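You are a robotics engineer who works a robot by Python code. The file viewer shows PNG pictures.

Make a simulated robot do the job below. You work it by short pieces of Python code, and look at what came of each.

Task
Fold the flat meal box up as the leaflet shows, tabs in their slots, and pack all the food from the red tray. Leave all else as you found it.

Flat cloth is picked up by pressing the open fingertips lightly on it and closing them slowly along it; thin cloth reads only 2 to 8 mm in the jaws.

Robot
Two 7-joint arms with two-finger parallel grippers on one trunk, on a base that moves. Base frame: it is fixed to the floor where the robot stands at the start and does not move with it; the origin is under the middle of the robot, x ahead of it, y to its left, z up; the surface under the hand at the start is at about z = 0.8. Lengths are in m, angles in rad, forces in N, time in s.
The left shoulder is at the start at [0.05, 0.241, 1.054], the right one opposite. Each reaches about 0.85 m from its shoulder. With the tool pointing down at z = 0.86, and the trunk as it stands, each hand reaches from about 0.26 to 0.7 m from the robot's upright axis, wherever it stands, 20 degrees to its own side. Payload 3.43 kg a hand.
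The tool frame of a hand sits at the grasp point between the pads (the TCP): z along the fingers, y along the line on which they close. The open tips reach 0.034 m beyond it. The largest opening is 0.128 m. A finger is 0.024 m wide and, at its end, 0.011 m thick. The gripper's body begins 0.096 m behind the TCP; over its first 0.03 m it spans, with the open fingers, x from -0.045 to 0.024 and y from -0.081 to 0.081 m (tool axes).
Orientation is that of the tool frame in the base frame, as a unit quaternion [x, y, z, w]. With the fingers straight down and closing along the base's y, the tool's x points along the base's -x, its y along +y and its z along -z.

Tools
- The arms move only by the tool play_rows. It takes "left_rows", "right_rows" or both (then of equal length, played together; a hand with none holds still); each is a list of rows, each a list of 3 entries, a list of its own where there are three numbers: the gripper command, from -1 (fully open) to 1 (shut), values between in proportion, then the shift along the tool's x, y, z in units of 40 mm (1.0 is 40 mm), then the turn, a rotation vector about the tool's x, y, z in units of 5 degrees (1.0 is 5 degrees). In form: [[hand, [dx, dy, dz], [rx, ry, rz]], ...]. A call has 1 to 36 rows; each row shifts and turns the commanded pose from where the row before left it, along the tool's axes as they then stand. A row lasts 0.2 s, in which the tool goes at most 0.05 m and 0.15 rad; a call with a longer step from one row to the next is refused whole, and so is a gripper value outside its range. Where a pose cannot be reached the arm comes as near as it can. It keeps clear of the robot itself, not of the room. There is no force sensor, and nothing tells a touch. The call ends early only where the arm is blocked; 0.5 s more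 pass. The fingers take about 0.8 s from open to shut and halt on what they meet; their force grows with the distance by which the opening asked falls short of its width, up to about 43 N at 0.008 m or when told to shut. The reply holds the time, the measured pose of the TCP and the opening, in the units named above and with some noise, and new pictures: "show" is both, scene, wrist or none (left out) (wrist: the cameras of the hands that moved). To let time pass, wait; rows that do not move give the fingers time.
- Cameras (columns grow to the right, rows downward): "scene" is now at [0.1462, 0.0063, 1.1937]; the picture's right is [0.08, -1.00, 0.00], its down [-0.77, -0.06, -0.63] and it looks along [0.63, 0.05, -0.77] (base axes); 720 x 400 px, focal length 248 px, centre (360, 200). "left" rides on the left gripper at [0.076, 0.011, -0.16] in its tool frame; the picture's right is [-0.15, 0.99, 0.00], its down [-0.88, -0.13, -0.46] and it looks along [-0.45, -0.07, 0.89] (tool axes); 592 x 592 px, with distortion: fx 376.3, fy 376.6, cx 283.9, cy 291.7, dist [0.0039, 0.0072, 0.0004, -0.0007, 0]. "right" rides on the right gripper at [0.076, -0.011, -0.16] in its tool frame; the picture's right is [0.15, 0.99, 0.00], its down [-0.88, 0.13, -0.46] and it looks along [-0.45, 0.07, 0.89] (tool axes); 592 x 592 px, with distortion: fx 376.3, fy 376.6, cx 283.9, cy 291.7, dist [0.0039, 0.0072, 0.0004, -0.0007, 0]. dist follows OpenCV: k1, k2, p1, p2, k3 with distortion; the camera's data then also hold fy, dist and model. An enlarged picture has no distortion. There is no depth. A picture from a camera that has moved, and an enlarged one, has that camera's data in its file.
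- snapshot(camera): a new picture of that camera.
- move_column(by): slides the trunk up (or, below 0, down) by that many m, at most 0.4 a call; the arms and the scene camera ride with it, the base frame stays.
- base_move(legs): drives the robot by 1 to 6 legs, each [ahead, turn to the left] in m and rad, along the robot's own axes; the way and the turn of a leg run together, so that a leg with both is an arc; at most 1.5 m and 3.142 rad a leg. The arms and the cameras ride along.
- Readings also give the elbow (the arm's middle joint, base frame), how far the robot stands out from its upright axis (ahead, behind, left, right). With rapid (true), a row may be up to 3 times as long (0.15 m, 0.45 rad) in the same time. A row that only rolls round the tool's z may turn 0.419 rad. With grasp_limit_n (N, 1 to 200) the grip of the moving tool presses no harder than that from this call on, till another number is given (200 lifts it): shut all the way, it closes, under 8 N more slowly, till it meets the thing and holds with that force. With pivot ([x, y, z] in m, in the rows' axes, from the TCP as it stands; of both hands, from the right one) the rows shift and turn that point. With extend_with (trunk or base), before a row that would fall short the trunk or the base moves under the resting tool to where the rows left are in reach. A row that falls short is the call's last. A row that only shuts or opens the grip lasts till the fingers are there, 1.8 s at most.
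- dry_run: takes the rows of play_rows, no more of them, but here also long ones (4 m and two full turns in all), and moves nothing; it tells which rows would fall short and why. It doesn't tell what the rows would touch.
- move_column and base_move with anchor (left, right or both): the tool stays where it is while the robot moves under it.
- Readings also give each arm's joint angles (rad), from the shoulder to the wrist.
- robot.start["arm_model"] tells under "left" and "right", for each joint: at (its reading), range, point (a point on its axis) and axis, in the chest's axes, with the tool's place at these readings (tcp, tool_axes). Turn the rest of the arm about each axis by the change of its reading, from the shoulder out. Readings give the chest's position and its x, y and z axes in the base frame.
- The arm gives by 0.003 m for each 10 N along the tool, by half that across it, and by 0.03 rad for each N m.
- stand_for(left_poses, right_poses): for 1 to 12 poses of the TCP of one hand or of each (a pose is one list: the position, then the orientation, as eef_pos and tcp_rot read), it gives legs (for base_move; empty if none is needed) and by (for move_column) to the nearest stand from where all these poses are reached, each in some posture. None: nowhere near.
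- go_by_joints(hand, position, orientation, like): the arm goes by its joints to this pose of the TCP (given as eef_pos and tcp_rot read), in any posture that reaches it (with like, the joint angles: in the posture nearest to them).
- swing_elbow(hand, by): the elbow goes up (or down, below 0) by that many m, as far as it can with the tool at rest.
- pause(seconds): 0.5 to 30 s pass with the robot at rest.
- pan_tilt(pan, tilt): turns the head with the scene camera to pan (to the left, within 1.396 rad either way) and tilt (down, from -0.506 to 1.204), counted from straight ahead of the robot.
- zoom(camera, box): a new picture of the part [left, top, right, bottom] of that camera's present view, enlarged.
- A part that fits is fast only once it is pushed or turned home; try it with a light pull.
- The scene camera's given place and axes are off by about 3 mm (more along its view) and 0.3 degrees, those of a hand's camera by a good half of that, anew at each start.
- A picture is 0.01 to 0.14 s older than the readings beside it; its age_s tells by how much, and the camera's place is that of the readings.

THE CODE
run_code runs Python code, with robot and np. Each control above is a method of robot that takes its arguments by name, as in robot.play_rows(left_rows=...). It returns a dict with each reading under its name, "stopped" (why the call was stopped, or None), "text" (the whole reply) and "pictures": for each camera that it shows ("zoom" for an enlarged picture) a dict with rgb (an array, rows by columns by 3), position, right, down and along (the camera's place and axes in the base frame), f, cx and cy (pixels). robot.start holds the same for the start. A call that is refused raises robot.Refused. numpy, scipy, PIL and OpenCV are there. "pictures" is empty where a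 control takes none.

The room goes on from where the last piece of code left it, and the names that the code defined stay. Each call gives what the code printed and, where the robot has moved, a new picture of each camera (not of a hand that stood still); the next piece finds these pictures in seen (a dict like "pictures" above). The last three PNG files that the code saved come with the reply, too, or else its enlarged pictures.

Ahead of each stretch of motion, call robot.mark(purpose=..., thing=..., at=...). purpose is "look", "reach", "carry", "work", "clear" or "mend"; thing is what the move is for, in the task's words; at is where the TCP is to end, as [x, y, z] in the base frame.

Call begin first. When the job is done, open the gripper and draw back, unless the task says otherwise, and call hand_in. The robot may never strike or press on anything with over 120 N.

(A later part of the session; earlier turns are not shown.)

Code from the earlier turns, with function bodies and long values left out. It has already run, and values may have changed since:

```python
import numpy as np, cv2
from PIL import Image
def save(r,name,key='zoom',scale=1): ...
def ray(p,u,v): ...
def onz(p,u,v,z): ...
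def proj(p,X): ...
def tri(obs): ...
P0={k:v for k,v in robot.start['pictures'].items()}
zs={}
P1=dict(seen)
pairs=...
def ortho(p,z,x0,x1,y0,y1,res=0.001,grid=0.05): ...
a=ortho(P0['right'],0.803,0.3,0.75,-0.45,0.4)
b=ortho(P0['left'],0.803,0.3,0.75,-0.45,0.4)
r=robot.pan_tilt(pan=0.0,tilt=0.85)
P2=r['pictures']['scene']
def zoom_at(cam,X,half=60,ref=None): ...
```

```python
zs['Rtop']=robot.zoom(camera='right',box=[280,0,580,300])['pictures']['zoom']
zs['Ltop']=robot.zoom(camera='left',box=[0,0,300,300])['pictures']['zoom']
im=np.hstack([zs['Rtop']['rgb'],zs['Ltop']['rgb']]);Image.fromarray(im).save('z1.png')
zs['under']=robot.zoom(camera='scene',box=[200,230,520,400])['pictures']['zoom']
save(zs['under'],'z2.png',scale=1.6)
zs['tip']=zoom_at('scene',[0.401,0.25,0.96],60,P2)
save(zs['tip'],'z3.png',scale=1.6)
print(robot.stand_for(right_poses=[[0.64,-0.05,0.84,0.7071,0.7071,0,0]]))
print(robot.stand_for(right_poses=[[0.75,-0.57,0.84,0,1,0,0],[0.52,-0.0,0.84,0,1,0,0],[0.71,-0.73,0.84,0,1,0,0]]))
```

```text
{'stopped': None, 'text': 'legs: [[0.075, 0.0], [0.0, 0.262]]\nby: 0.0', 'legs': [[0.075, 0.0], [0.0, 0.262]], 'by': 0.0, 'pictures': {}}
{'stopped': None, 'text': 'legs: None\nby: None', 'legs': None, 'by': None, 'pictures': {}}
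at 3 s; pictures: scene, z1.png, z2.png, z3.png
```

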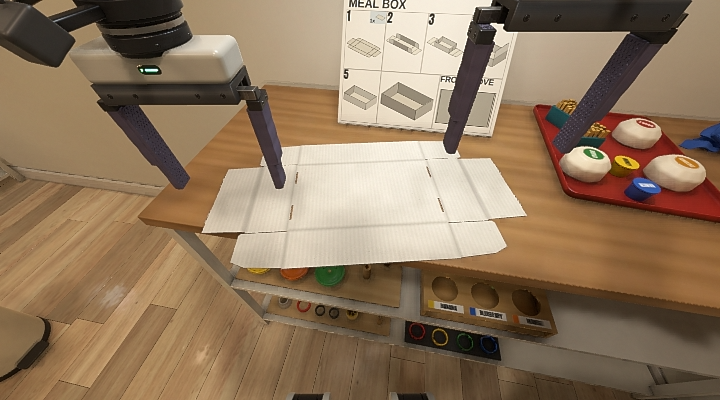

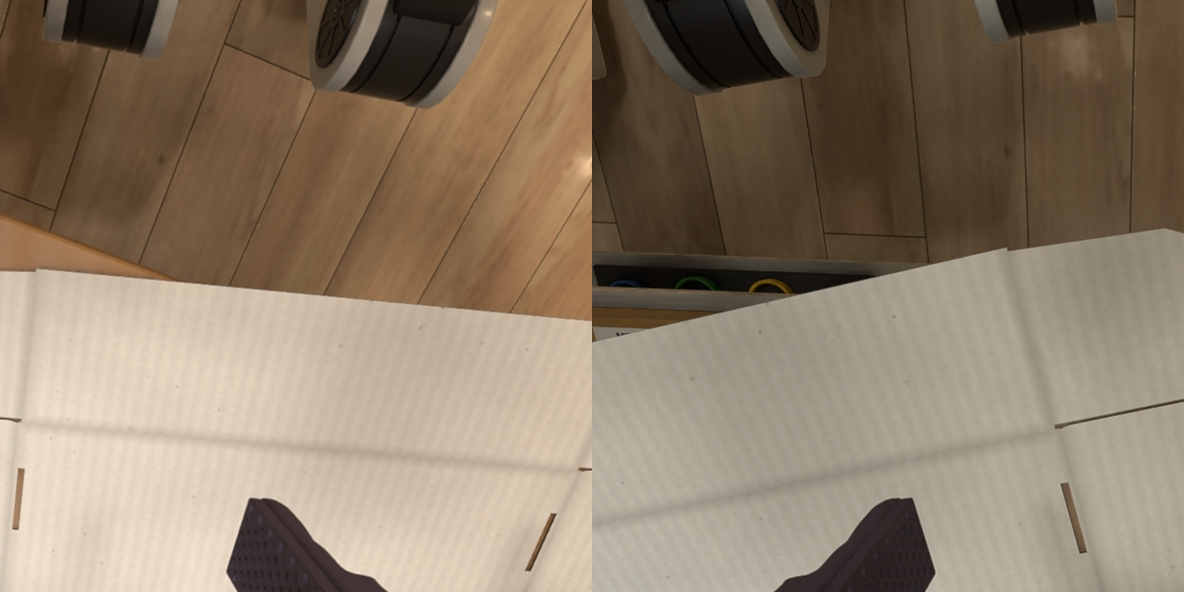

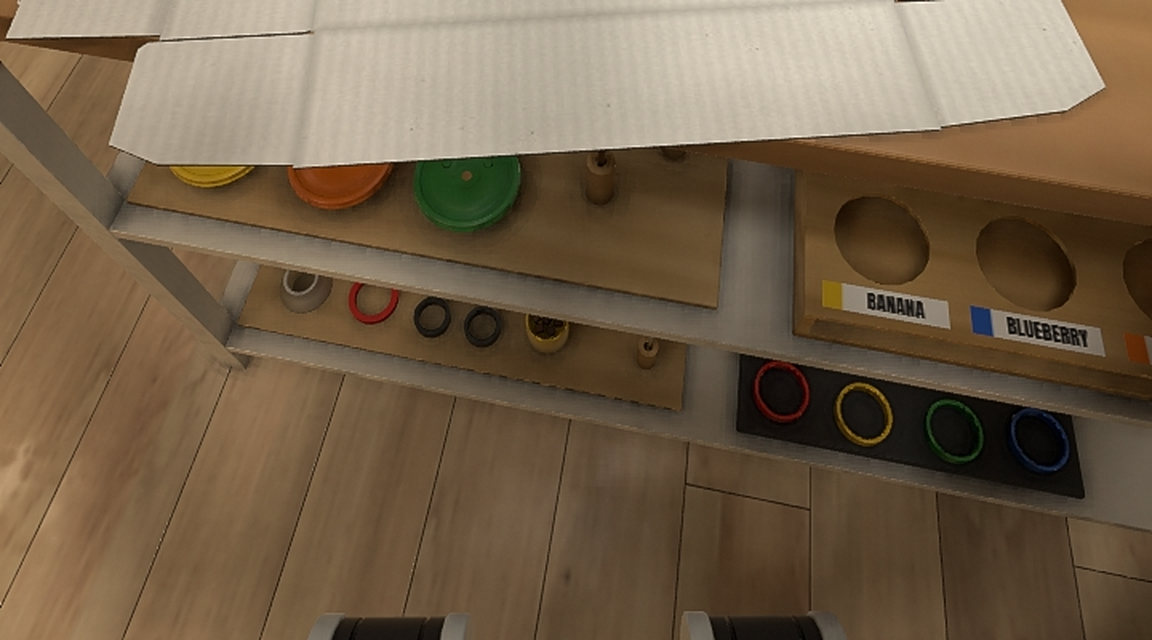

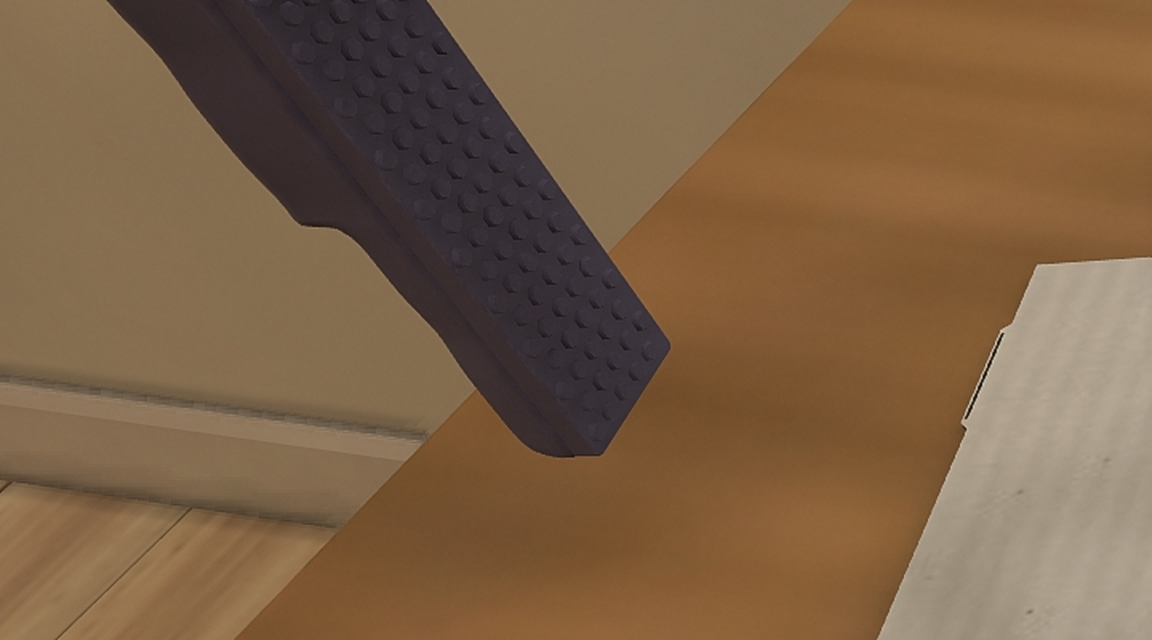

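```python
un=lambda u,v:(zs['under'],u/1.6,v/1.6)
print('left knee',tri([(zs['Rtop'],378,100),(zs['Ltop'],748-592,86),un(390,617)]))
print('right knee',tri([(zs['Rtop'],100,47),(zs['Ltop'],1058-592,30),un(758,616)]))
print('leg foot',onz(*un(243,368),0.0))
for z in (0.05,0.1,0.15): print(z,onz(*un(228,350),z),onz(*un(1150,530),z))
for z in (0.4,0.45,0.5): print(z,onz(*un(113,236),z),onz(*un(1150,425),z))
for uv in [(139,218),(400,262),(600,300),(715,325)]: print(onz(P2,*uv,0.8))
from scipy.spatial.transform import Rotation as Rot
from scipy.optimize import least_squares
AM=robot.start['arm_model']
def fk(side,q,full=False):
    m=AM[side];R=np.eye(3);t=np.zeros(3);pts=[]
    for i in range(7):
        a=np.array(m['axis'][i]);a=a/np.linalg.norm(a);p=np.array(m['point'][i])
        pts.append(R@p+t)
        Ri=Rot.from_rotvec(a*(q[i]-m['at'][i])).as_matrix()
        t=R@(p-Ri@p)+t;R=R@Ri
    T=np.array(m['tool_axes']).T
    out=(R@np.array(m['tcp'])+t,R@T)
    return out+(pts,) if full else out
for side in ('left','right'):
    pts=fk(side,AM[side]['at'],True)[2]
    print(side,np.linalg.norm(pts[3]-pts[1]),np.linalg.norm(pts[5]-pts[3]))
    q=np.array(AM[side]['at']);
    for q3 in (0.035,0.2,0.4,0.6):
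        q[3]=q3;pts=fk(side,q,True)[2];print(q3,np.linalg.norm(pts[5]-pts[1]))
```

```text
left knee (array([0.2246, 0.0327, 0.695 ]), [0.03383520834141496, 0.03813297492752908, 0.06914743679123812])
right knee (array([ 0.1847, -0.0481,  0.2685]), [0.07383628346373265, 0.17275702757769557, 0.10122455811143152])
leg foot [0.4588 0.413  0.    ]
0.05 [0.4658 0.4187 0.05  ] [ 0.287  -0.6133  0.05  ]
0.1 [0.4519 0.4004 0.1   ] [ 0.2809 -0.5865  0.1   ]
0.15 [0.4381 0.3822 0.15  ] [ 0.2749 -0.5598  0.15  ]
0.4 [0.4653 0.4201 0.4   ] [ 0.3139 -0.4553  0.4   ]
0.45 [0.4454 0.3937 0.45  ] [ 0.3035 -0.4267  0.45  ]
0.5 [0.4254 0.3673 0.5   ] [ 0.2931 -0.3981  0.5   ]
[0.4475 0.4426 0.8   ]
[ 0.352  -0.0695  0.8   ]
[ 0.2871 -0.3769  0.8   ]
[ 0.251  -0.5235  0.8   ]
left 0.31065757676258277 0.30069288318814597
0.035 0.6106512918679928
0.2 0.6109833085141432
0.4 0.6058171186588374
0.6 0.5945994766246171
right 0.31060986784067246 0.30071601221085653
0.035 0.6106207411192259
0.2 0.610963043789463
0.4 0.6058094789328083
0.6 0.5946045145144373
at 3 s; pictures: none, as the robot has not moved
```

```python
print('left knee',tri([(zs['Rtop'],378,100),(zs['Ltop'],1058-592,30),un(390,617)]))
print('right knee',tri([(zs['Rtop'],100,47),(zs['Ltop'],748-592,86),un(758,616)]))
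# floor visible limits
for cam in ('left','right'):
    for u in (0,150,300,450,591): print(cam,u,onz(P0[cam],u,0,0.0))
for u in (0,100,200,360,500,600,719): print(u,onz(P2,u,399,0.0),onz(P2,u,399,0.25))
a=robot.zoom(camera='left',box=[0,0,100,100])['pictures']['zoom']
b=robot.zoom(camera='right',box=[492,0,592,100])['pictures']['zoom']
Image.fromarray(np.hstack([a['rgb'],b['rgb']])).save('z1.png')
```

```text
left knee (array([0.1959, 0.1344, 0.3737]), [0.002691762556745149, 0.0017711387613198201, 0.0017749405247521487])
right knee (array([ 0.1965, -0.1314,  0.3838]), [0.0017696155778317375, 0.0010470688445123517, 0.0017616424558487762])
left 0 [ 0.0245 -0.4504  0.    ]
left 150 [ 0.0719 -0.0961  0.    ]
left 300 [0.1228 0.2616 0.    ]
left 450 [0.1761 0.6189 0.    ]
left 591 [0.2286 0.9504 0.    ]
right 0 [ 0.217 -0.937  0.   ]
right 150 [ 0.1574 -0.5646  0.    ]
right 300 [ 0.1003 -0.1878  0.    ]
right 450 [0.0456 0.1891 0.    ]
right 591 [-0.0019  0.5396  0.    ]
0 [0.1986 1.3568 0.    ] [0.188  1.0733 0.25  ]
100 [0.1989 0.98   0.    ] [0.1883 0.7752 0.25  ]
200 [0.1993 0.6031 0.    ] [0.1886 0.4771 0.25  ]
360 [0.1999 0.0002 0.    ] [0.1891 0.0001 0.25  ]
500 [ 0.2005 -0.5274  0.    ] [ 0.1895 -0.4172  0.25  ]
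600 [ 0.2008 -0.9043  0.    ] [ 0.1898 -0.7153  0.25  ]
719 [ 0.2013 -1.3528  0.    ] [ 0.1902 -1.07    0.25  ]
at 3 s; pictures: z1.png
```

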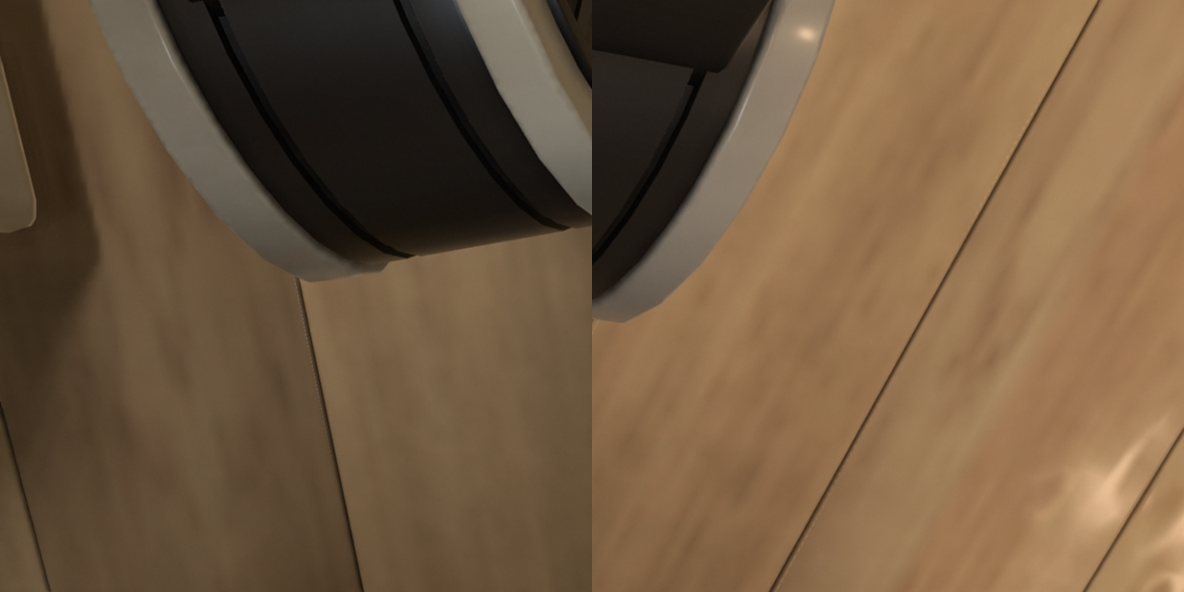

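```python
def Rtool(camyaw,lean=(0,0)):
    """tool pointing down, tool x (camera side) at world yaw camyaw (deg); lean=(deg, yaw deg toward which the fingers point)"""
    c,s_=np.cos(np.radians(camyaw)),np.sin(np.radians(camyaw))
    x=np.array([c,s_,0]);z=np.array([0,0,-1.]);y=np.cross(z,x)
    R=np.stack([x,y,z],1)
    a,d=np.radians(lean[0]),np.radians(lean[1])
    ax=np.cross(z,[np.cos(d),np.sin(d),0])
    return Rot.from_rotvec(ax*a).as_matrix()@R
def ik(side,p,R,chest,heading=0,q0=None,w=0.02):
    m=AM[side];lo,hi=np.array(m['range']).T
    Rz=Rot.from_euler('z',heading).as_matrix()
    pl=Rz.T@(np.array(p)-chest);Rl=Rz.T@R
    q0=np.array(m['at'] if q0 is None else q0,float);q0=np.clip(q0,lo+1e-3,hi-1e-3)
    mid=(lo+hi)/2;hw=(hi-lo)/2
    def f(q):
        P,RR=fk(side,q)
        return np.r_[(P-pl)*30,Rot.from_matrix(RR@Rl.T).as_rotvec()*6,w*((q-mid)/hw)**3*3]
    s_=least_squares(f,q0,bounds=(lo,hi))
    P,RR,pts=fk(side,s_.x,True)
    return s_.x,np.linalg.norm(P-pl),np.min(np.minimum(s_.x-lo,hi-s_.x)),Rz@pts[3]+chest
poses=[('left','near',[0.39,0.07,0.845],Rtool(-86,(20,4))),('left','far',[0.628,0.08,0.84],Rtool(-86,(5,184))),('left','far up',[0.52,0.08,0.90],Rtool(-86,(5,184))),
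('right','hold',[0.525,-0.10,0.835],Rtool(184,(25,94))),('left','ear',[0.40,0.19,0.86],Rtool(-86)),('left','ear2',[0.62,0.2,0.86],Rtool(-86)),
('left','end',[0.5,0.25,0.84],Rtool(184,(5,-86))),('left','end up',[0.5,0.08,0.98],Rtool(184,(5,-86))),('left','end up b',[0.5,0.08,0.98],Rtool(4,(5,-86))),('left','end b',[0.5,0.25,0.84],Rtool(4,(5,-86))),
('right','end',[0.54,-0.27,0.84],Rtool(184,(5,94))),('right','end up',[0.53,-0.1,0.98],Rtool(184,(5,94)))]
for dz in (0,0.08,0.15):
    print('dz',dz)
    for side,n,p,R in poses:
        q,e,mg,el=ik(side,p,R,np.array([0.08,0,1.054+dz]))
        print('  ',side,n,np.round(q,2),round(e,4),round(mg,2),np.round(el,2))
```

```text
dz 0
   left near [ 2.    0.35 -1.85  2.42 -1.7   1.37  0.57] 0.0 0.09 [0.4  0.33 1.17]
   left far [ 1.73  0.22 -1.79  1.09 -1.28  1.53 -0.67] 0.0 0.47 [0.43 0.29 1.1 ]
   left far up [ 1.95  0.41 -1.81  1.63 -1.15  1.51 -0.35] 0.0 0.5 [0.4  0.35 1.16]
   right hold [ 1.47  0.79 -1.46  1.83 -1.37  1.27 -2.21] 0.0 0.68 [ 0.36 -0.45  1.03]
   left ear [ 1.89  0.94 -1.75  2.33 -1.38  1.5  -0.13] 0.0 0.18 [0.32 0.48 1.11]
   left ear2 [ 1.8   0.59 -1.8   1.39 -1.37  1.51 -0.72] 0.0 0.5 [0.39 0.4  1.11]
   left end [ 1.71  1.04 -1.66  1.97 -1.45  1.49 -2.15] 0.0 0.52 [0.3  0.5  1.08]
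   left end up [ 2.09  0.5  -1.7   1.73 -1.08  1.54 -1.86] 0.0 0.47 [0.38 0.37 1.19]
   left end up b [ 2.97 -0.18 -2.57  2.   -2.86 -0.67 -2.66] 0.1144 0.0 [0.2  0.17 1.35]
   left end b [ 2.91 -0.4  -2.57  2.51 -2.37  0.21 -3.  ] 0.1581 0.0 [0.21 0.11 1.32]
   right end [ 1.7   0.99 -1.67  1.78 -1.44  1.51 -2.43] 0.0 0.5 [ 0.32 -0.49  1.08]
   right end up [ 2.06  0.52 -1.72  1.62 -1.1   1.58 -2.12] 0.0 0.43 [ 0.38 -0.38  1.18]
dz 0.08
   left near [ 1.74  0.31 -1.99  2.39 -2.02  1.4   0.66] 0.0 0.12 [0.43 0.32 1.18]
   left far [ 1.55  0.22 -1.75  1.07 -1.43  1.46 -0.67] 0.0 0.55 [0.44 0.29 1.12]
   left far up [ 1.75  0.43 -1.8   1.66 -1.34  1.43 -0.31] 0.0 0.58 [0.42 0.35 1.18]
   right hold [ 1.28  0.77 -1.46  1.79 -1.52  1.17 -2.26] 0.0 0.72 [ 0.36 -0.44  1.07]
   left ear [ 1.6   0.94 -1.75  2.33 -1.67  1.44 -0.1 ] 0.0 0.18 [0.33 0.48 1.14]
   left ear2 [ 1.6   0.59 -1.74  1.4  -1.52  1.42 -0.7 ] 0.0 0.58 [0.4  0.4  1.14]
   left end [ 1.46  1.03 -1.63  1.95 -1.63  1.38 -2.15] 0.0 0.56 [0.3  0.5  1.11]
   left end up [ 1.91  0.53 -1.72  1.83 -1.26  1.44 -1.8 ] 0.0 0.57 [0.39 0.38 1.22]
   left end up b [ 2.97 -0.37 -2.57  2.14 -2.86 -0.42 -2.63] 0.088 0.0 [0.2  0.12 1.41]
   left end b [ 2.58 -0.4  -2.57  2.51 -2.25  0.56 -3.  ] 0.1485 0.0 [0.29 0.11 1.36]
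   right end [ 1.48  0.98 -1.63  1.76 -1.58  1.39 -2.43] 0.0 0.57 [ 0.32 -0.49  1.11]
   right end up [ 1.89  0.55 -1.72  1.73 -1.26  1.47 -2.06] 0.0 0.53 [ 0.39 -0.39  1.22]
dz 0.15
   left near [ 1.49  0.32 -2.06  2.3  -2.29  1.45  0.63] 0.0 0.22 [0.43 0.32 1.17]
   left far [ 1.39  0.18 -1.7   0.98 -1.56  1.39 -0.71] 0.0 0.59 [0.43 0.28 1.15]
   left far up [ 1.57  0.42 -1.78  1.64 -1.5   1.38 -0.3 ] 0.0 0.62 [0.42 0.35 1.2 ]
   right hold [ 1.14  0.73 -1.48  1.7  -1.62  1.08 -2.33] 0.0 0.67 [ 0.35 -0.43  1.1 ]
   left ear [ 1.33  0.92 -1.73  2.26 -1.91  1.4  -0.12] 0.0 0.25 [0.33 0.48 1.15]
   left ear2 [ 1.43  0.57 -1.7   1.34 -1.64  1.35 -0.72] 0.0 0.66 [0.4  0.39 1.16]
   left end [ 1.26  1.   -1.61  1.88 -1.77  1.27 -2.17] 0.0 0.63 [0.31 0.49 1.15]
   left end up [ 1.74  0.54 -1.73  1.87 -1.44  1.37 -1.76] 0.0 0.64 [0.4  0.38 1.25]
   left end up b [ 2.9  -0.4  -2.57  2.23 -2.86 -0.23 -2.63] 0.0835 0.0 [0.21 0.11 1.47]
   left end b [ 2.39 -0.4  -2.57  2.51 -2.24  0.74 -3.  ] 0.1658 0.0 [0.33 0.11 1.4 ]
   right end [ 1.3   0.94 -1.62  1.69 -1.69  1.27 -2.45] 0.0 0.55 [ 0.32 -0.48  1.15]
   right end up [ 1.72  0.56 -1.72  1.76 -1.42  1.4  -2.03] 0.0 0.61 [ 0.4  -0.39  1.24]
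at 3 s; pictures: none, as the robot has not moved
```

```python
robot.mark(purpose='reach',thing='flat meal box',at=[0.476,0.182,0.972])
r=robot.base_move(legs=[[0.075,0.0]])
print(r['text'])
last=r
```

```text
t: 4.0
left_eef_pos: [0.4767, 0.1823, 0.9727]
left_tcp_rot: [0.0, 1.0, 0.0, 0.0]
left_width: 0.128
left_joint angles: [1.716, 0.74, -1.234, 1.897, -1.316, 1.943, -1.918]
left_elbow: [0.3603, 0.435, 1.0945]
right_eef_pos: [0.4774, -0.1804, 1.0333]
right_tcp_rot: [-0.001, 1.0, -0.001, 0.0]
right_width: 0.1279
right_joint angles: [1.878, 0.695, -1.253, 1.773, -1.204, 2.011, -1.941]
right_elbow: [0.3621, -0.4231, 1.1364]
trunk travel left (down, up): [-0.225, 0.176]
robot x, y, heading: [0.0778, 0.0001, -0.005]
stands out: [0.447, 0.28, 0.504, 0.493]
chest position: [0.075, 0.0003, 1.0543]
chest axes: [[1.0, 0.0, -0.0002], [0.0, 1.0, 0.0], [0.0002, 0.0, 1.0]]
head pan, tilt: [0.002, 0.85]
at 4 s; pictures: scene, right, left
```

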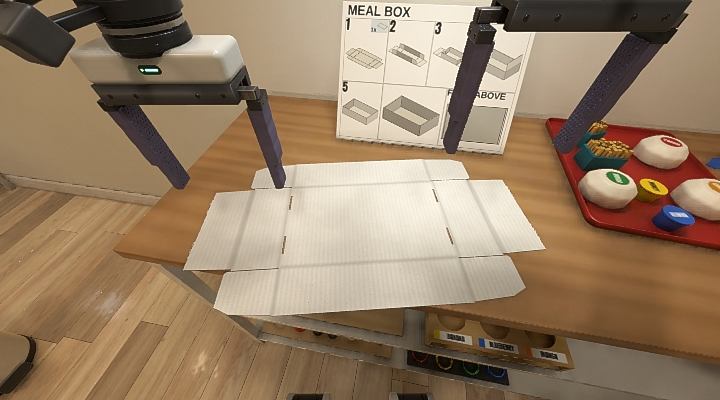

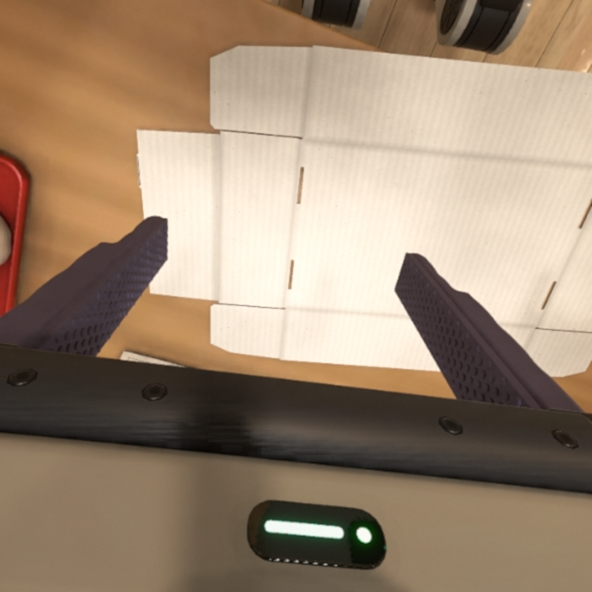

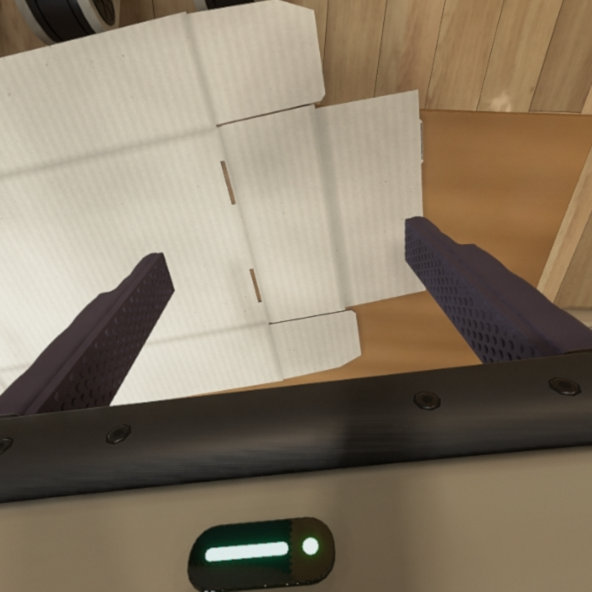

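```python
P3={k:robot.snapshot(camera=k)['pictures'][k] for k in ('scene','left','right')}
yaw0=np.radians(3.7);C0=np.array([0.516,-0.0125])
def W(v,u,z=0.806,C=None,yaw=None):
    C=C0 if C is None else C;yaw=yaw0 if yaw is None else yaw
    return np.array([C[0]+v*np.cos(yaw)-u*np.sin(yaw),C[1]+v*np.sin(yaw)+u*np.cos(yaw),z])
feat={}
for su,nu in((1,'L'),(-1,'R')):
    for sv,nv in((-1,'n'),(1,'f')):
        feat['slot'+nu+nv]=W(sv*0.049,su*0.152)
        feat['in'+nu+nv]=W(sv*0.090,su*0.313)
        feat['wall'+nu+nv]=W(sv*0.172,su*0.156)
        feat['base'+nu+nv]=W(sv*0.095,su*0.156)
crops={}
for cam in ('scene','left','right'):
    tiles=[]
    for n,X in feat.items():
        u,v=proj(P3[cam],X);H_,W_=P3[cam]['rgb'].shape[:2]
        if not(8<u<W_-8 and 8<v<H_-8): continue
        z=zoom_at(cam,X,60 if cam=='scene' else 50,P3[cam]);crops[cam,n]=z
def tile(cam,names,half=0.025,res=0.0002,z=0.806):
    out=[]
    for n in names:
        X=feat[n]
        if (cam,n) in crops: im=ortho(crops[cam,n],z,X[0]-half,X[0]+half,X[1]-half,X[1]+half,res,grid=0)[:250,:250].copy()
        else: im=np.zeros((250,250,3),np.uint8)
        cv2.putText(im,cam[0]+' '+n,(3,14),0,0.45,(255,0,0),1);cv2.drawMarker(im,(125,125),(0,0,255),0,12,1)
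        out.append(im)
    return np.hstack(out)
for k,pre in enumerate((['slot'],['in'],['wall'])):
    names=[n for n in feat if any(n.startswith(p) for p in pre)]
    Image.fromarray(np.vstack([tile(c,names) for c in ('scene','left','right')])).save('z%d.png'%(k+1))
```

```text
at 4 s; pictures: z1.png, z2.png, z3.png
```

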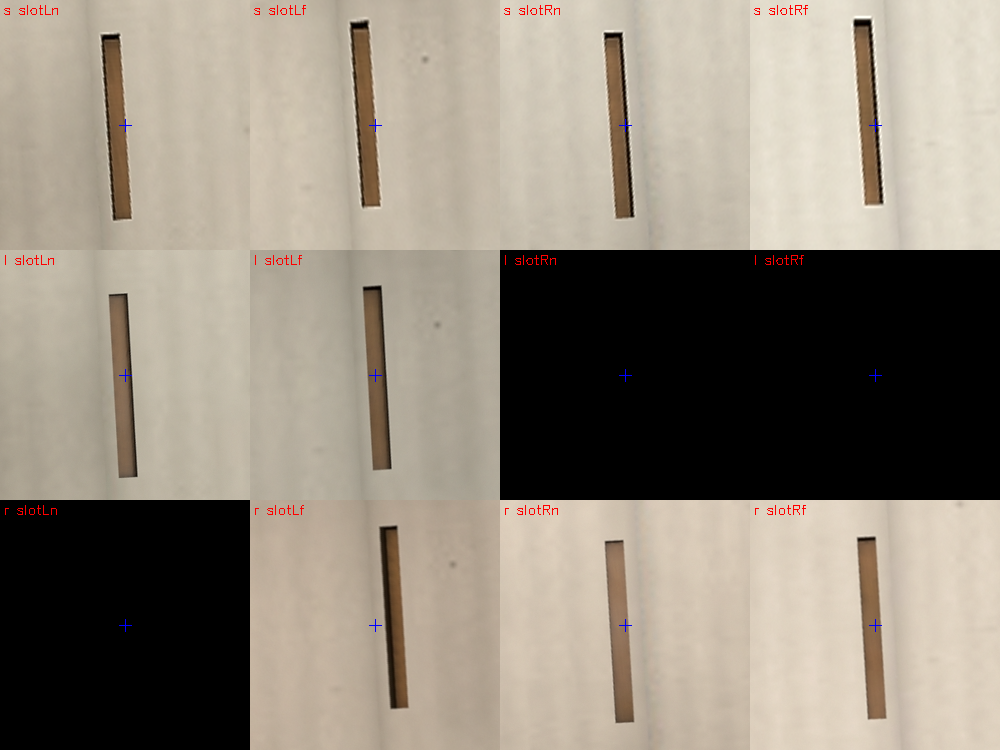

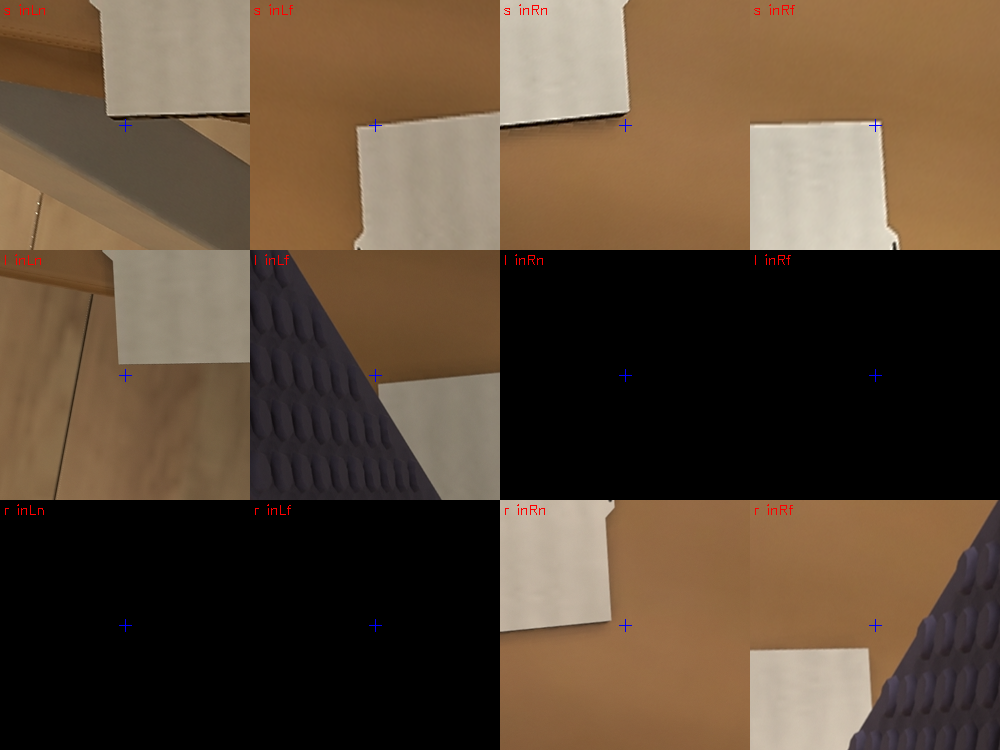

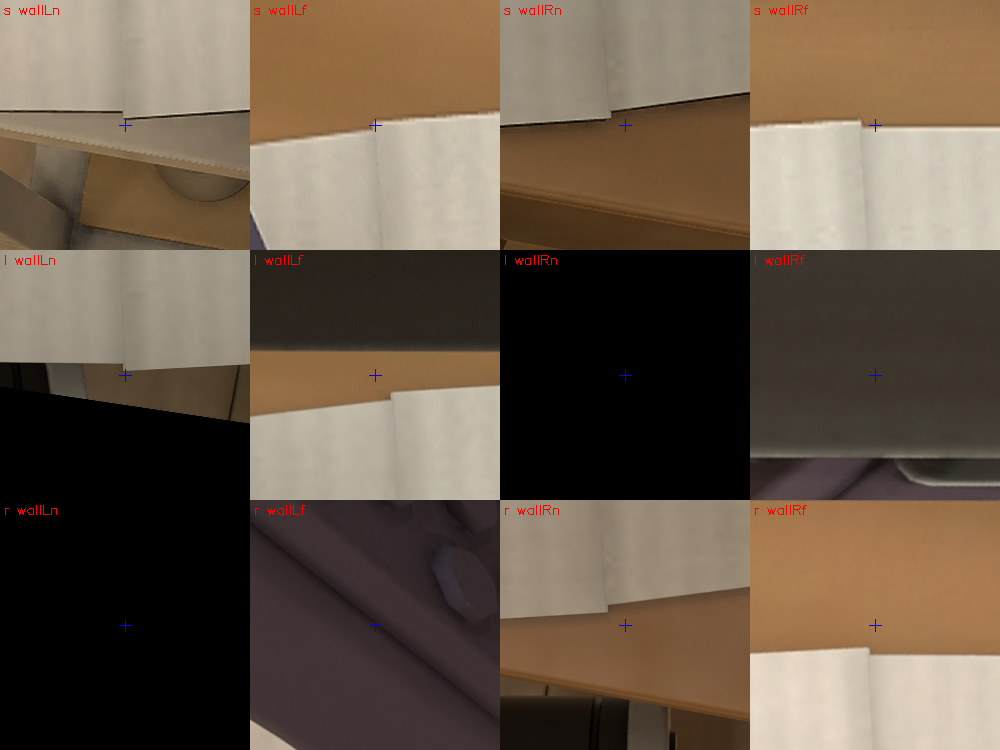

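```python
T={('scene','slotLn+'):(110.5,34),('scene','slotLn-'):(122,219),('scene','slotLf+'):(109,21.5),('scene','slotLf-'):(121,207),('scene','slotRn+'):(113,32.5),('scene','slotRn-'):(125,217.5),('scene','slotRf+'):(112,19.5),('scene','slotRf-'):(124,204.5),
('left','slotLn+'):(118,44),('left','slotLn-'):(128,227),('left','slotLf+'):(122,36),('left','slotLf-'):(132,219),
('right','slotLf+'):(138.5,26.5),('right','slotLf-'):(149.5,208),('right','slotRn+'):(114,41),('right','slotRn-'):(125,222),('right','slotRf+'):(116,37.5),('right','slotRf-'):(127,218.5),
('scene','inLn'):(107,115),('scene','inLf'):(107,127),('scene','inRn'):(130,111),('scene','inRf'):(131,122),('left','inLn'):(119,114),('left','inLf'):(128,134),('right','inRn'):(111,121),('right','inRf'):(118,148),
('scene','wallLn'):(123,118),('scene','wallLf'):(124,121),('scene','wallRn'):(111,118),('scene','wallRf'):(111,120),('left','wallLn'):(123,120),('left','wallLf'):(141,143),('right','wallRn'):(107,111.5),('right','wallRf'):(119,147)}
OBS=[]
def camR(p): return np.stack([p['right'],p['down'],p['along']],1)
for (cam,n),(c,r_) in T.items():
    b=n.rstrip('+-');X=feat[b];Pw=np.array([X[0]+0.025-r_*0.0002,X[1]+0.025-c*0.0002,0.806]);p=crops[cam,b]
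    d=camR(p).T@(Pw-p['position']);OBS.append((cam,n,p,d[:2]/d[2],0.0005))
nm=['slotRn-','slotRn+','slotRf-','slotRf+','slotLn-','slotLn+','slotLf-','slotLf+','inRn','inRf','wallRn','inLn','inLf','wallLn']
for n,(a,b) in zip(nm,pairs):
    p=zs[a[0]];u,v=(a[1]+.5)/1.5-.5,(a[2]+.5)/1.5-.5
    OBS.append(('right' if a[0]=='R0' else 'left',n,p,np.array([(u-p['cx'])/p['f'],(v-p['cy'])/p['f']]),0.002))
    p=zs[b[0]];OBS.append(('scene',n,p,np.array([(b[1]-p['cx'])/p['f'],(b[2]-p['cy'])/p['f']]),0.002))
def model(n,x):
    cx,cy,yaw,z0,us,vs,ls,ui,vi,uw,vw,hL,hR,hn,hf=x[:15]
    su=1 if 'L' in n else -1; sv=-1 if n.rstrip('+-')[-1]=='n' else 1
    if n.startswith('slot'): v,u,z=sv*vs+(ls if n[-1]=='+' else -ls),su*us,z0
    elif n.startswith('in'): v,u,z=sv*vi,su*ui,z0+(hL if su>0 else hR)
    else: v,u,z=sv*vw,su*uw,z0+(hn if sv<0 else hf)
    return W(v,u,z,(cx,cy),yaw)
ci={'scene':0,'left':1,'right':2}
def res(x):
    out=[]
    for cam,n,p,xy,sg in OBS:
        e=x[15+6*ci[cam]:21+6*ci[cam]];R=camR(p)
        d=(R@Rot.from_rotvec(e[3:]).as_matrix()).T@(model(n,x)-p['position']-R@e[:3]);out+=list((d[:2]/d[2]-xy)/sg)
    for cam,k in (('scene',1),('left',.55),('right',.55)):
        e=x[15+6*ci[cam]:21+6*ci[cam]];out+=list(e[:3]/(np.array([.002,.002,.003])*k))+list(e[3:]/(0.004*k))
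    return np.array(out)
x0=np.r_[0.516,-0.0125,yaw0,0.806,0.152,0.049,0.018,0.313,0.09,0.156,0.172,0,0,0,0,np.zeros(18)]
S=least_squares(res,x0,x_scale=0.001);xb=S.x
sd=np.sqrt(np.diag(np.linalg.inv(S.jac.T@S.jac)))
for n,a,b in zip('cx,cy,yaw,z0,us,vs,ls,ui,vi,uw,vw,hL,hR,hn,hf'.split(','),xb,sd): print(n,round(a,4),round(b,4))
print(xb[15:].reshape(3,6),np.sqrt(np.mean(S.fun**2)))
zs['leaf3']=robot.zoom(camera='scene',box=[420,15,540,95])['pictures']['zoom'];save(zs['leaf3'],'z1.png',scale=1.5)
```

```text
cx 0.5155 0.0009
cy -0.012 0.0008
yaw 0.059 0.0012
z0 0.8044 0.0013
us 0.151 0.0003
vs 0.0498 0.0001
ls 0.0183 0.0001
ui 0.3125 0.0007
vi 0.0881 0.0002
uw 0.1536 0.0003
vw 0.1701 0.0004
hL 0.0002 0.0003
hR 0.0002 0.0003
hn -0.0003 0.0003
hf 0.0 0.0003
[[ 0.0002  0.0021  0.0044 -0.0008  0.0025  0.0051]
 [-0.0004  0.0005  0.0014 -0.0009  0.0013 -0.0031]
 [ 0.0008  0.0001 -0.0027  0.0015 -0.0008 -0.0004]] 0.6276187968987108
at 4 s; pictures: z1.png
```

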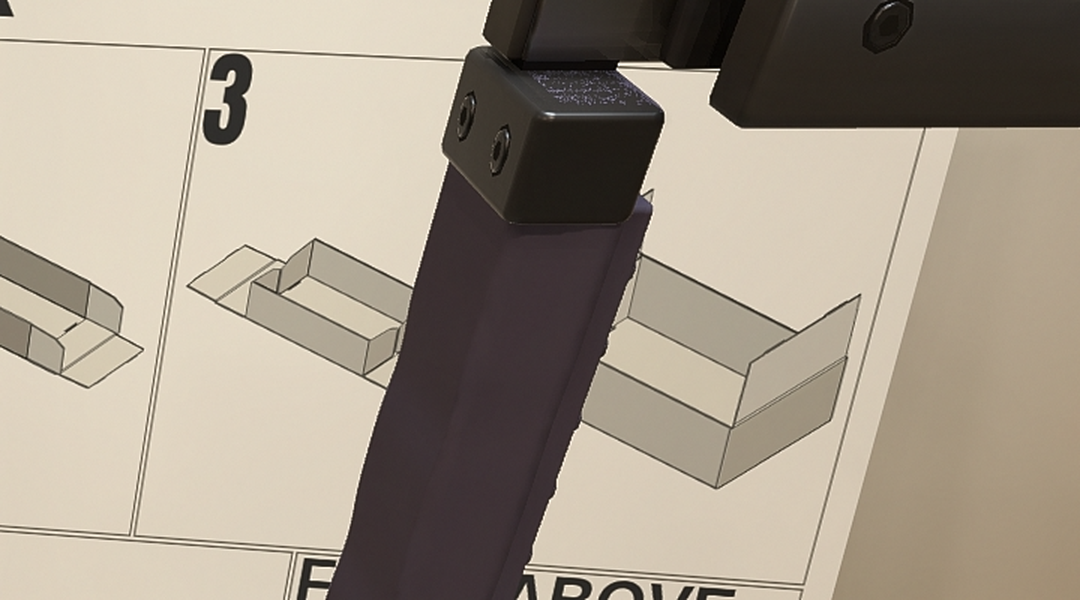

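```python
from scipy.interpolate import PchipInterpolator
from scipy.spatial.transform import Slerp
CAMERR=xb[15:].reshape(3,6).copy()
def fix(p,cam):
    e=CAMERR[ci[cam]];R=camR(p);q=dict(p);R2=R@Rot.from_rotvec(e[3:]).as_matrix()
    q['position']=p['position']+R@e[:3];q['right'],q['down'],q['along']=R2.T;return q
def snap(cam): return fix(robot.snapshot(camera=cam)['pictures'][cam],cam)
def zm(cam,X,half=60): return fix(zoom_at(cam,X,half),cam)
C0=xb[:2].copy();yaw0=xb[2];Z0=0.803
A_,B_,H_=0.155,0.095,0.075
def meas(r,side): return np.array(r[side+'_eef_pos']),Rot.from_quat(r[side+'_tcp_rot']).as_matrix()
CMD={s_:meas(last,s_) for s_ in ('left','right')};GR={'left':-1.0,'right':-1.0}
def gcmd(w): return float(np.clip(1-2*w/0.128,-1,1))
def path(side,wps,start=None,g0=None):
    """wps: (row index, pos, R, grip); smooth samples, one per row"""
    p0,R0=start or CMD[side];g0=GR[side] if g0 is None else g0
    ts=np.array([0]+[w[0] for w in wps],float);P=np.array([p0]+[w[1] for w in wps]);Rs=Rot.from_matrix([R0]+[w[2] for w in wps]);G=[g0]+[w[3] for w in wps]
    te=np.r_[-0.7,ts,ts[-1]+0.7];pp=PchipInterpolator(te,np.vstack([P[:1],P,P[-1:]]))
    sl=Slerp(ts,Rs);tt=np.arange(1,int(ts[-1])+1)
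    return [(pp(t),sl(t).as_matrix(),float(np.interp(t,ts,G))) for t in tt]
def torows(side,poses):
    p,R=CMD[side];rows=[]
    for P,Q,g in poses:
        d=R.T@(P-p);w=Rot.from_matrix(R.T@Q).as_rotvec()
        rows.append([float(g),[float(a) for a in d/0.04],[float(a) for a in np.degrees(w)/5]]);p,R=P,Q
    return rows
def prep(L,Rr):
    n=max(len(L or []),len(Rr or []));kw={}
    for side,ps in (('left',L),('right',Rr)):
        if ps: kw[side+'_rows']=torows(side,list(ps)+[ps[-1]]*(n-len(ps)))
    return kw
def stat(kw):
    for k,rows in kw.items(): print(k,len(rows),'max step %.3f m %.3f rad'%(max(np.linalg.norm(r_[1]) for r_ in rows)*0.04,max(np.linalg.norm(r_[2]) for r_ in rows)*np.radians(5)))
def dry(L=None,R=None):
    kw=prep(L,R);stat(kw);print(robot.dry_run(**kw)['text'])
def play(L=None,R=None,**k):
    global last
    r=robot.play_rows(**prep(L,R),**k);last=r
    for side,ps in (('left',L),('right',R)):
        if ps: CMD[side]=(np.array(ps[-1][0]),ps[-1][1]);GR[side]=ps[-1][2]
    report(r);return r
def report(r):
    print('t',r['t'],'stopped',r['stopped'],'chest',r['chest position'])
    if r['stopped']: print(r['text'])
    for side in ('left','right'):
        p,Q=meas(r,side);print(' ',side,p,'meas-cmd mm',np.round((p-CMD[side][0])*1000,1),'rot deg',np.round(np.degrees(Rot.from_matrix(Q@CMD[side][1].T).as_rotvec()),1),'w',r[side+'_width'],'q',r[side+'_joint angles'])
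def tcp_from(pt,R,local): return np.array(pt)-R@np.array(local)
YD=np.degrees(yaw0)
def RB(cam,lean=(0,0)): return Rtool(cam+np.degrees(yaw0),(lean[0],lean[1]+np.degrees(yaw0)))
print(RB(-90)[:,1])
uL=0.075
def near_pose(phi,off=0.0,s=0.015,up=0.0):
    th=20-20*np.clip(phi,0,110)/110;R=RB(-90,(th,0));ph=np.radians(phi);t=np.radians(th)
    f=np.array([np.sin(t),-np.cos(t)]);n=np.array([np.cos(t),np.sin(t)]);e=np.array([-np.cos(ph),np.sin(ph)]);o=np.array([-np.sin(ph),-np.cos(ph)])
    if phi<90-th: Tp=np.array([-B_,0])+H_*e+0.0015*o+s*f
    else: Tp=np.array([-B_,0])+(H_-s)*e+0.0015*o
    Tp=Tp+off*n-up*f
    sy=-np.sign(R[:,1]@np.array([1,0,0]))
    return tcp_from(W(Tp[0],uL,Z0+Tp[1]),R,[0,sy*0.064,0.034]),R
Rh=RB(180,(15,90));ph_=tcp_from(W(0,-0.085,Z0+0.002),Rh,[0,0,0.034])
pa,Ra=near_pose(0,-0.009,up=0.04);pb,Rb=near_pose(0,-0.009)
L=path('left',[(12,pa,Ra,-1),(15,pb,Rb,-1)])
R_=path('right',[(10,ph_+[0,0,0.025],Rh,1),(13,ph_+[0,0,0.002],Rh,1),(15,ph_+[0,0,-0.005],Rh,1)])
print(pa,pb,ph_)
dry(L,R_)
```

```text
[-0.9983 -0.0589  0.    ]
[0.3728 0.0547 0.8758] [0.3865 0.0555 0.8382] [ 0.521  -0.1056  0.8378]
left_rows 15 max step 0.023 m 0.138 rad
right_rows 15 max step 0.027 m 0.027 rad
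every row is in reach
at 4 s; pictures: scene
```

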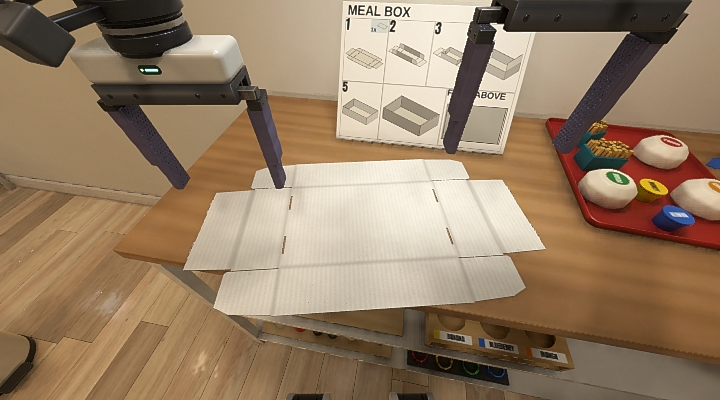

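```python
robot.mark(purpose='reach',thing='near long wall of the meal box',at=[float(a) for a in pb])
r=play(L,R_)
```

```text
t 7.3 stopped None chest [0.0753, -0.0005, 1.0546]
  left [0.3855 0.0558 0.8393] meas-cmd mm [-1.   0.3  1.1] rot deg [ 0.3 -0.2 -0.1] w 0.128 q [1.801, 0.328, -1.721, 2.388, -1.775, 1.546, 0.555]
  right [ 0.5212 -0.1067  0.8359] meas-cmd mm [ 0.2 -1.1  3.1] rot deg [-0.3 -0.1 -0. ] w 0.0001 q [1.573, 0.707, -1.541, 1.819, -1.433, 1.375, -2.098]
at 7 s; pictures: scene, right, left
```

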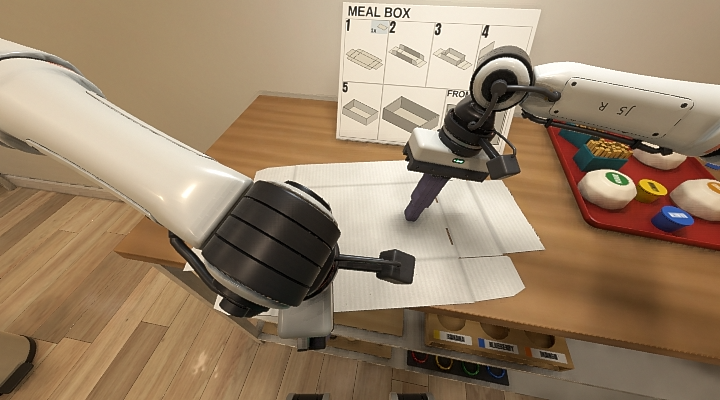

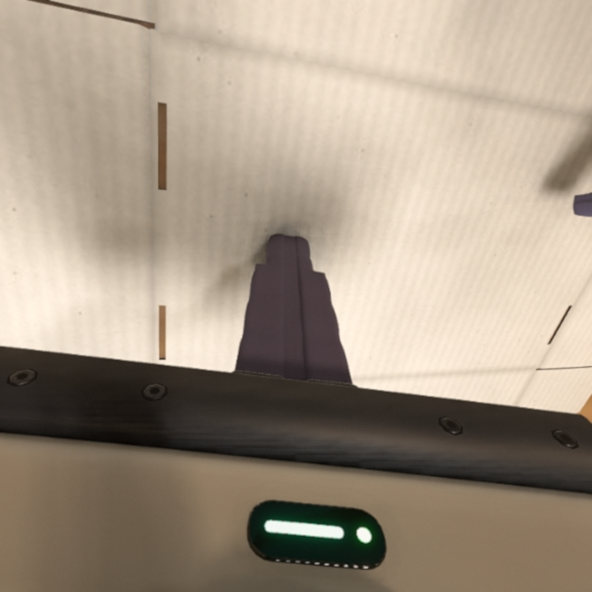

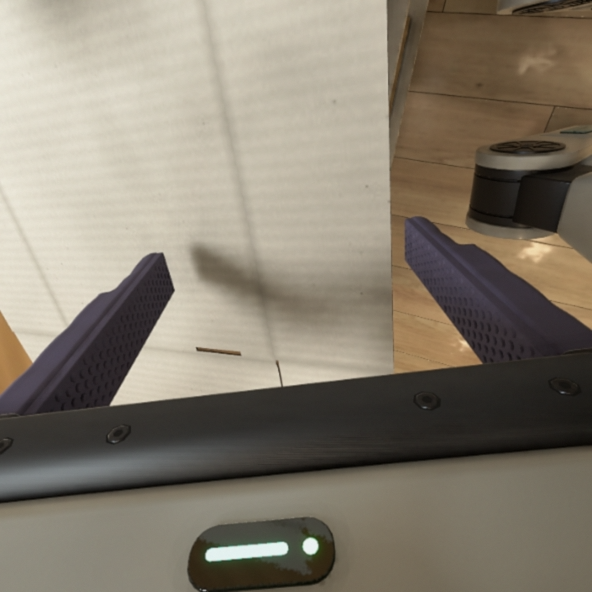

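```python
Z0=0.8015
L=[near_pose(0,0.0)+(-1,)]
for phi,off in [(4,.002),(11,.002),(20,.002),(30,.001),(41,.0005),(52,0),(63,0),(74,0),(85,0),(95,0),(103,0),(108,0)]:
    L.append(near_pose(phi,off)+(-1,))
R_=path('right',[(1,CMD['right'][0]+[0,0.0007,-0.003],Rh,1)])
dry(L,R_)
robot.mark(purpose='work',thing='near long wall of the meal box',at=[float(a) for a in L[-1][0]])
r=play(L,R_)
```

```text
left_rows 13 max step 0.015 m 0.035 rad
right_rows 13 max step 0.003 m 0.000 rad
every row is in reach
t 10.3 stopped None chest [0.0738, 0.0001, 1.0521]
  left [0.4952 0.0633 0.8959] meas-cmd mm [-1.8  1.3  2.5] rot deg [-0.2  0.  -0.1] w 0.128 q [1.796, 0.426, -1.588, 1.768, -1.36, 1.6, -0.168]
  right [ 0.521  -0.1047  0.8367] meas-cmd mm [-0.   0.2  6.9] rot deg [ 0.4 -0.7 -0.2] w 0.0001 q [1.571, 0.712, -1.536, 1.822, -1.438, 1.365, -2.098]
at 10 s; pictures: scene, left
```

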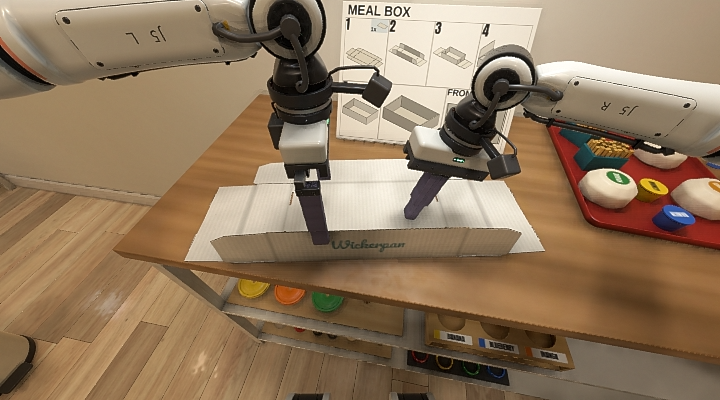

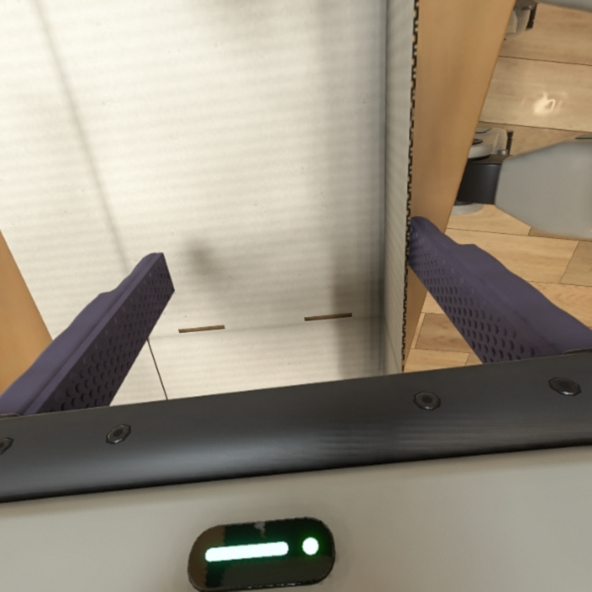

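```python
DIM=dict(b=0.095,H=0.0751,ue=0.1536,Le=0.089,a=0.156,Ho=0.075,sp=0.007,Hi=0.0745)
ST=dict(cx=C0[0],cy=C0[1],yaw=np.degrees(yaw0),n=0,f=0,Ln=0,Lf=0,Rn=0,Rf=0,oL=0,oR=0,iL=0,iR=0)
def BW(v,u,z,st=None):
    st=st or ST;return W(v,u,Z0+z,(st['cx'],st['cy']),np.radians(st['yaw']))
def toB(X,st=None):
    st=st or ST;y=np.radians(st['yaw']);d=np.array(X)[:2]-[st['cx'],st['cy']]
    return np.array([d[0]*np.cos(y)+d[1]*np.sin(y),-d[0]*np.sin(y)+d[1]*np.cos(y),X[2]-Z0])
def boxpts(st):
    D=DIM;P={};rad=np.radians
    for sv,nv in((-1,'n'),(1,'f')):
        ph=rad(st[nv]);e=np.array([sv*np.cos(ph),0,np.sin(ph)]);nn=np.array([-sv*np.sin(ph),0,np.cos(ph)])
        for su,nu in((1,'L'),(-1,'R')):
            o=np.array([sv*D['b'],su*D['ue'],0]);P['base'+nu+nv]=o;P['wall'+nu+nv]=o+D['H']*e
            al=rad(st[nu+nv]);d=np.array([0,su,0])*np.cos(al)+nn*np.sin(al)
            P['earA'+nu+nv]=o+(D['H']-0.0068)*e+0.067*d;P['earB'+nu+nv]=o+(D['H']-0.0195)*e+D['Le']*d
            P['earC'+nu+nv]=o+0.006*e+D['Le']*d;P['earD'+nu+nv]=o+0.001*e+(D['Le']-0.005)*d
            P['slot'+nu+nv+'+']=np.array([sv*0.0498+0.0183,su*0.151,0]);P['slot'+nu+nv+'-']=np.array([sv*0.0498-0.0183,su*0.151,0])
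            a1=rad(st['o'+nu]);a2=a1+rad(st['i'+nu])/2;a3=a1+rad(st['i'+nu]);dd=lambda a:np.array([0,su*np.cos(a),np.sin(a)])
            h=np.array([0,su*D['a'],0]);t1=h+D['Ho']*dd(a1);t2=t1+D['sp']*dd(a2);t3=t2+D['Hi']*dd(a3);V=np.array([sv,0,0])
            P['eh'+nu+nv]=h+V*0.095;P['out'+nu+nv]=t1+V*0.095;P['sp'+nu+nv]=t2+V*0.0905;P['in'+nu+nv]=t3+V*0.0881
    return {k:BW(*v,st) for k,v in P.items()}
EDG=[]
for nv in 'nf':
    EDG+=[('baseL'+nv,'baseR'+nv),('wallL'+nv,'wallR'+nv)]
    for nu in 'LR':
        k=nu+nv;EDG+=[('base'+k,'wall'+k),('wall'+k,'earA'+k),('earA'+k,'earB'+k),('earB'+k,'earC'+k),('earC'+k,'earD'+k),('earD'+k,'base'+k),('slot'+k+'+','slot'+k+'-'),('eh'+k,'out'+k),('sp'+k,'in'+k)]
for nu in 'LR': EDG+=[(a+nu+'n',a+nu+'f') for a in('eh','out','sp','in')]
def overlay(p,st=None,scale=1.6,col=(255,0,0),extra=()):
    im=cv2.resize(p['rgb'],None,fx=scale,fy=scale,interpolation=cv2.INTER_CUBIC);P=boxpts(st or ST)
    for a,b in EDG:
        for t in np.arange(0,1.001,max(0.02,0.006/max(1e-6,np.linalg.norm(P[a]-P[b])))):
            X=P[a]*(1-t)+P[b]*t
            if (X-p['position'])@p['along']<0.03: continue
            u,v=(proj(p,X)+.5)*scale-.5
            if -10<u<3000 and -10<v<3000: cv2.circle(im,(int(round(u)),int(round(v))),1,col,-1)
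    for X in extra:
        u,v=(proj(p,X)+.5)*scale-.5;cv2.drawMarker(im,(int(u),int(v)),(0,200,0),0,14,1)
    return im
def put(im,name): Image.fromarray(im).save(name)
def zbox(cam,box): return fix(robot.zoom(camera=cam,box=box)['pictures']['zoom'],cam)
def fit(obs,keys,prior=0.001,update=True):
    """obs: (picture, scale, name, u, v) or (picture, scale, (nameA,nameB), u, v) for a point on an edge"""
    def f(x):
        st=dict(ST);st.update(dict(zip(keys,x)));P=boxpts(st);o=[]
        for p,sc,n,u,v in obs:
            uv=(np.array([u,v])+.5)/sc-.5
            if isinstance(n,str):
                dist=(P[n]-p['position'])@p['along'];o+=list((proj(p,P[n])-uv)/p['f']*dist*1000)
            else:
                O,d=ray(p,*uv);e=P[n[1]]-P[n[0]];m=np.cross(e,d);o.append((P[n[0]]-O)@m/np.linalg.norm(m)*1000)
        return np.r_[o,[(a-ST[k])*prior for k,a in zip(keys,x)]]
    S=least_squares(f,[ST[k] for k in keys],x_scale=[0.001 if k in('cx','cy') else 0.5 for k in keys])
    print({k:round(float(a),4) for k,a in zip(keys,S.x)},'res mm',np.round(S.fun[:-len(keys)],1))
    if update:
        global C0,yaw0
        ST.update({k:float(a) for k,a in zip(keys,S.x)});C0=np.array([ST['cx'],ST['cy']]);yaw0=np.radians(ST['yaw'])
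put(overlay(fix(P3['scene'],'scene'),scale=2),'z3.png')
ST['n']=105
pa_=zbox('scene',[175,150,375,280]);pb_=zbox('scene',[360,150,560,280])
put(overlay(pa_),'z1.png');put(overlay(pb_),'z2.png')
```

```text
at 10 s; pictures: z3.png, z1.png, z2.png
```

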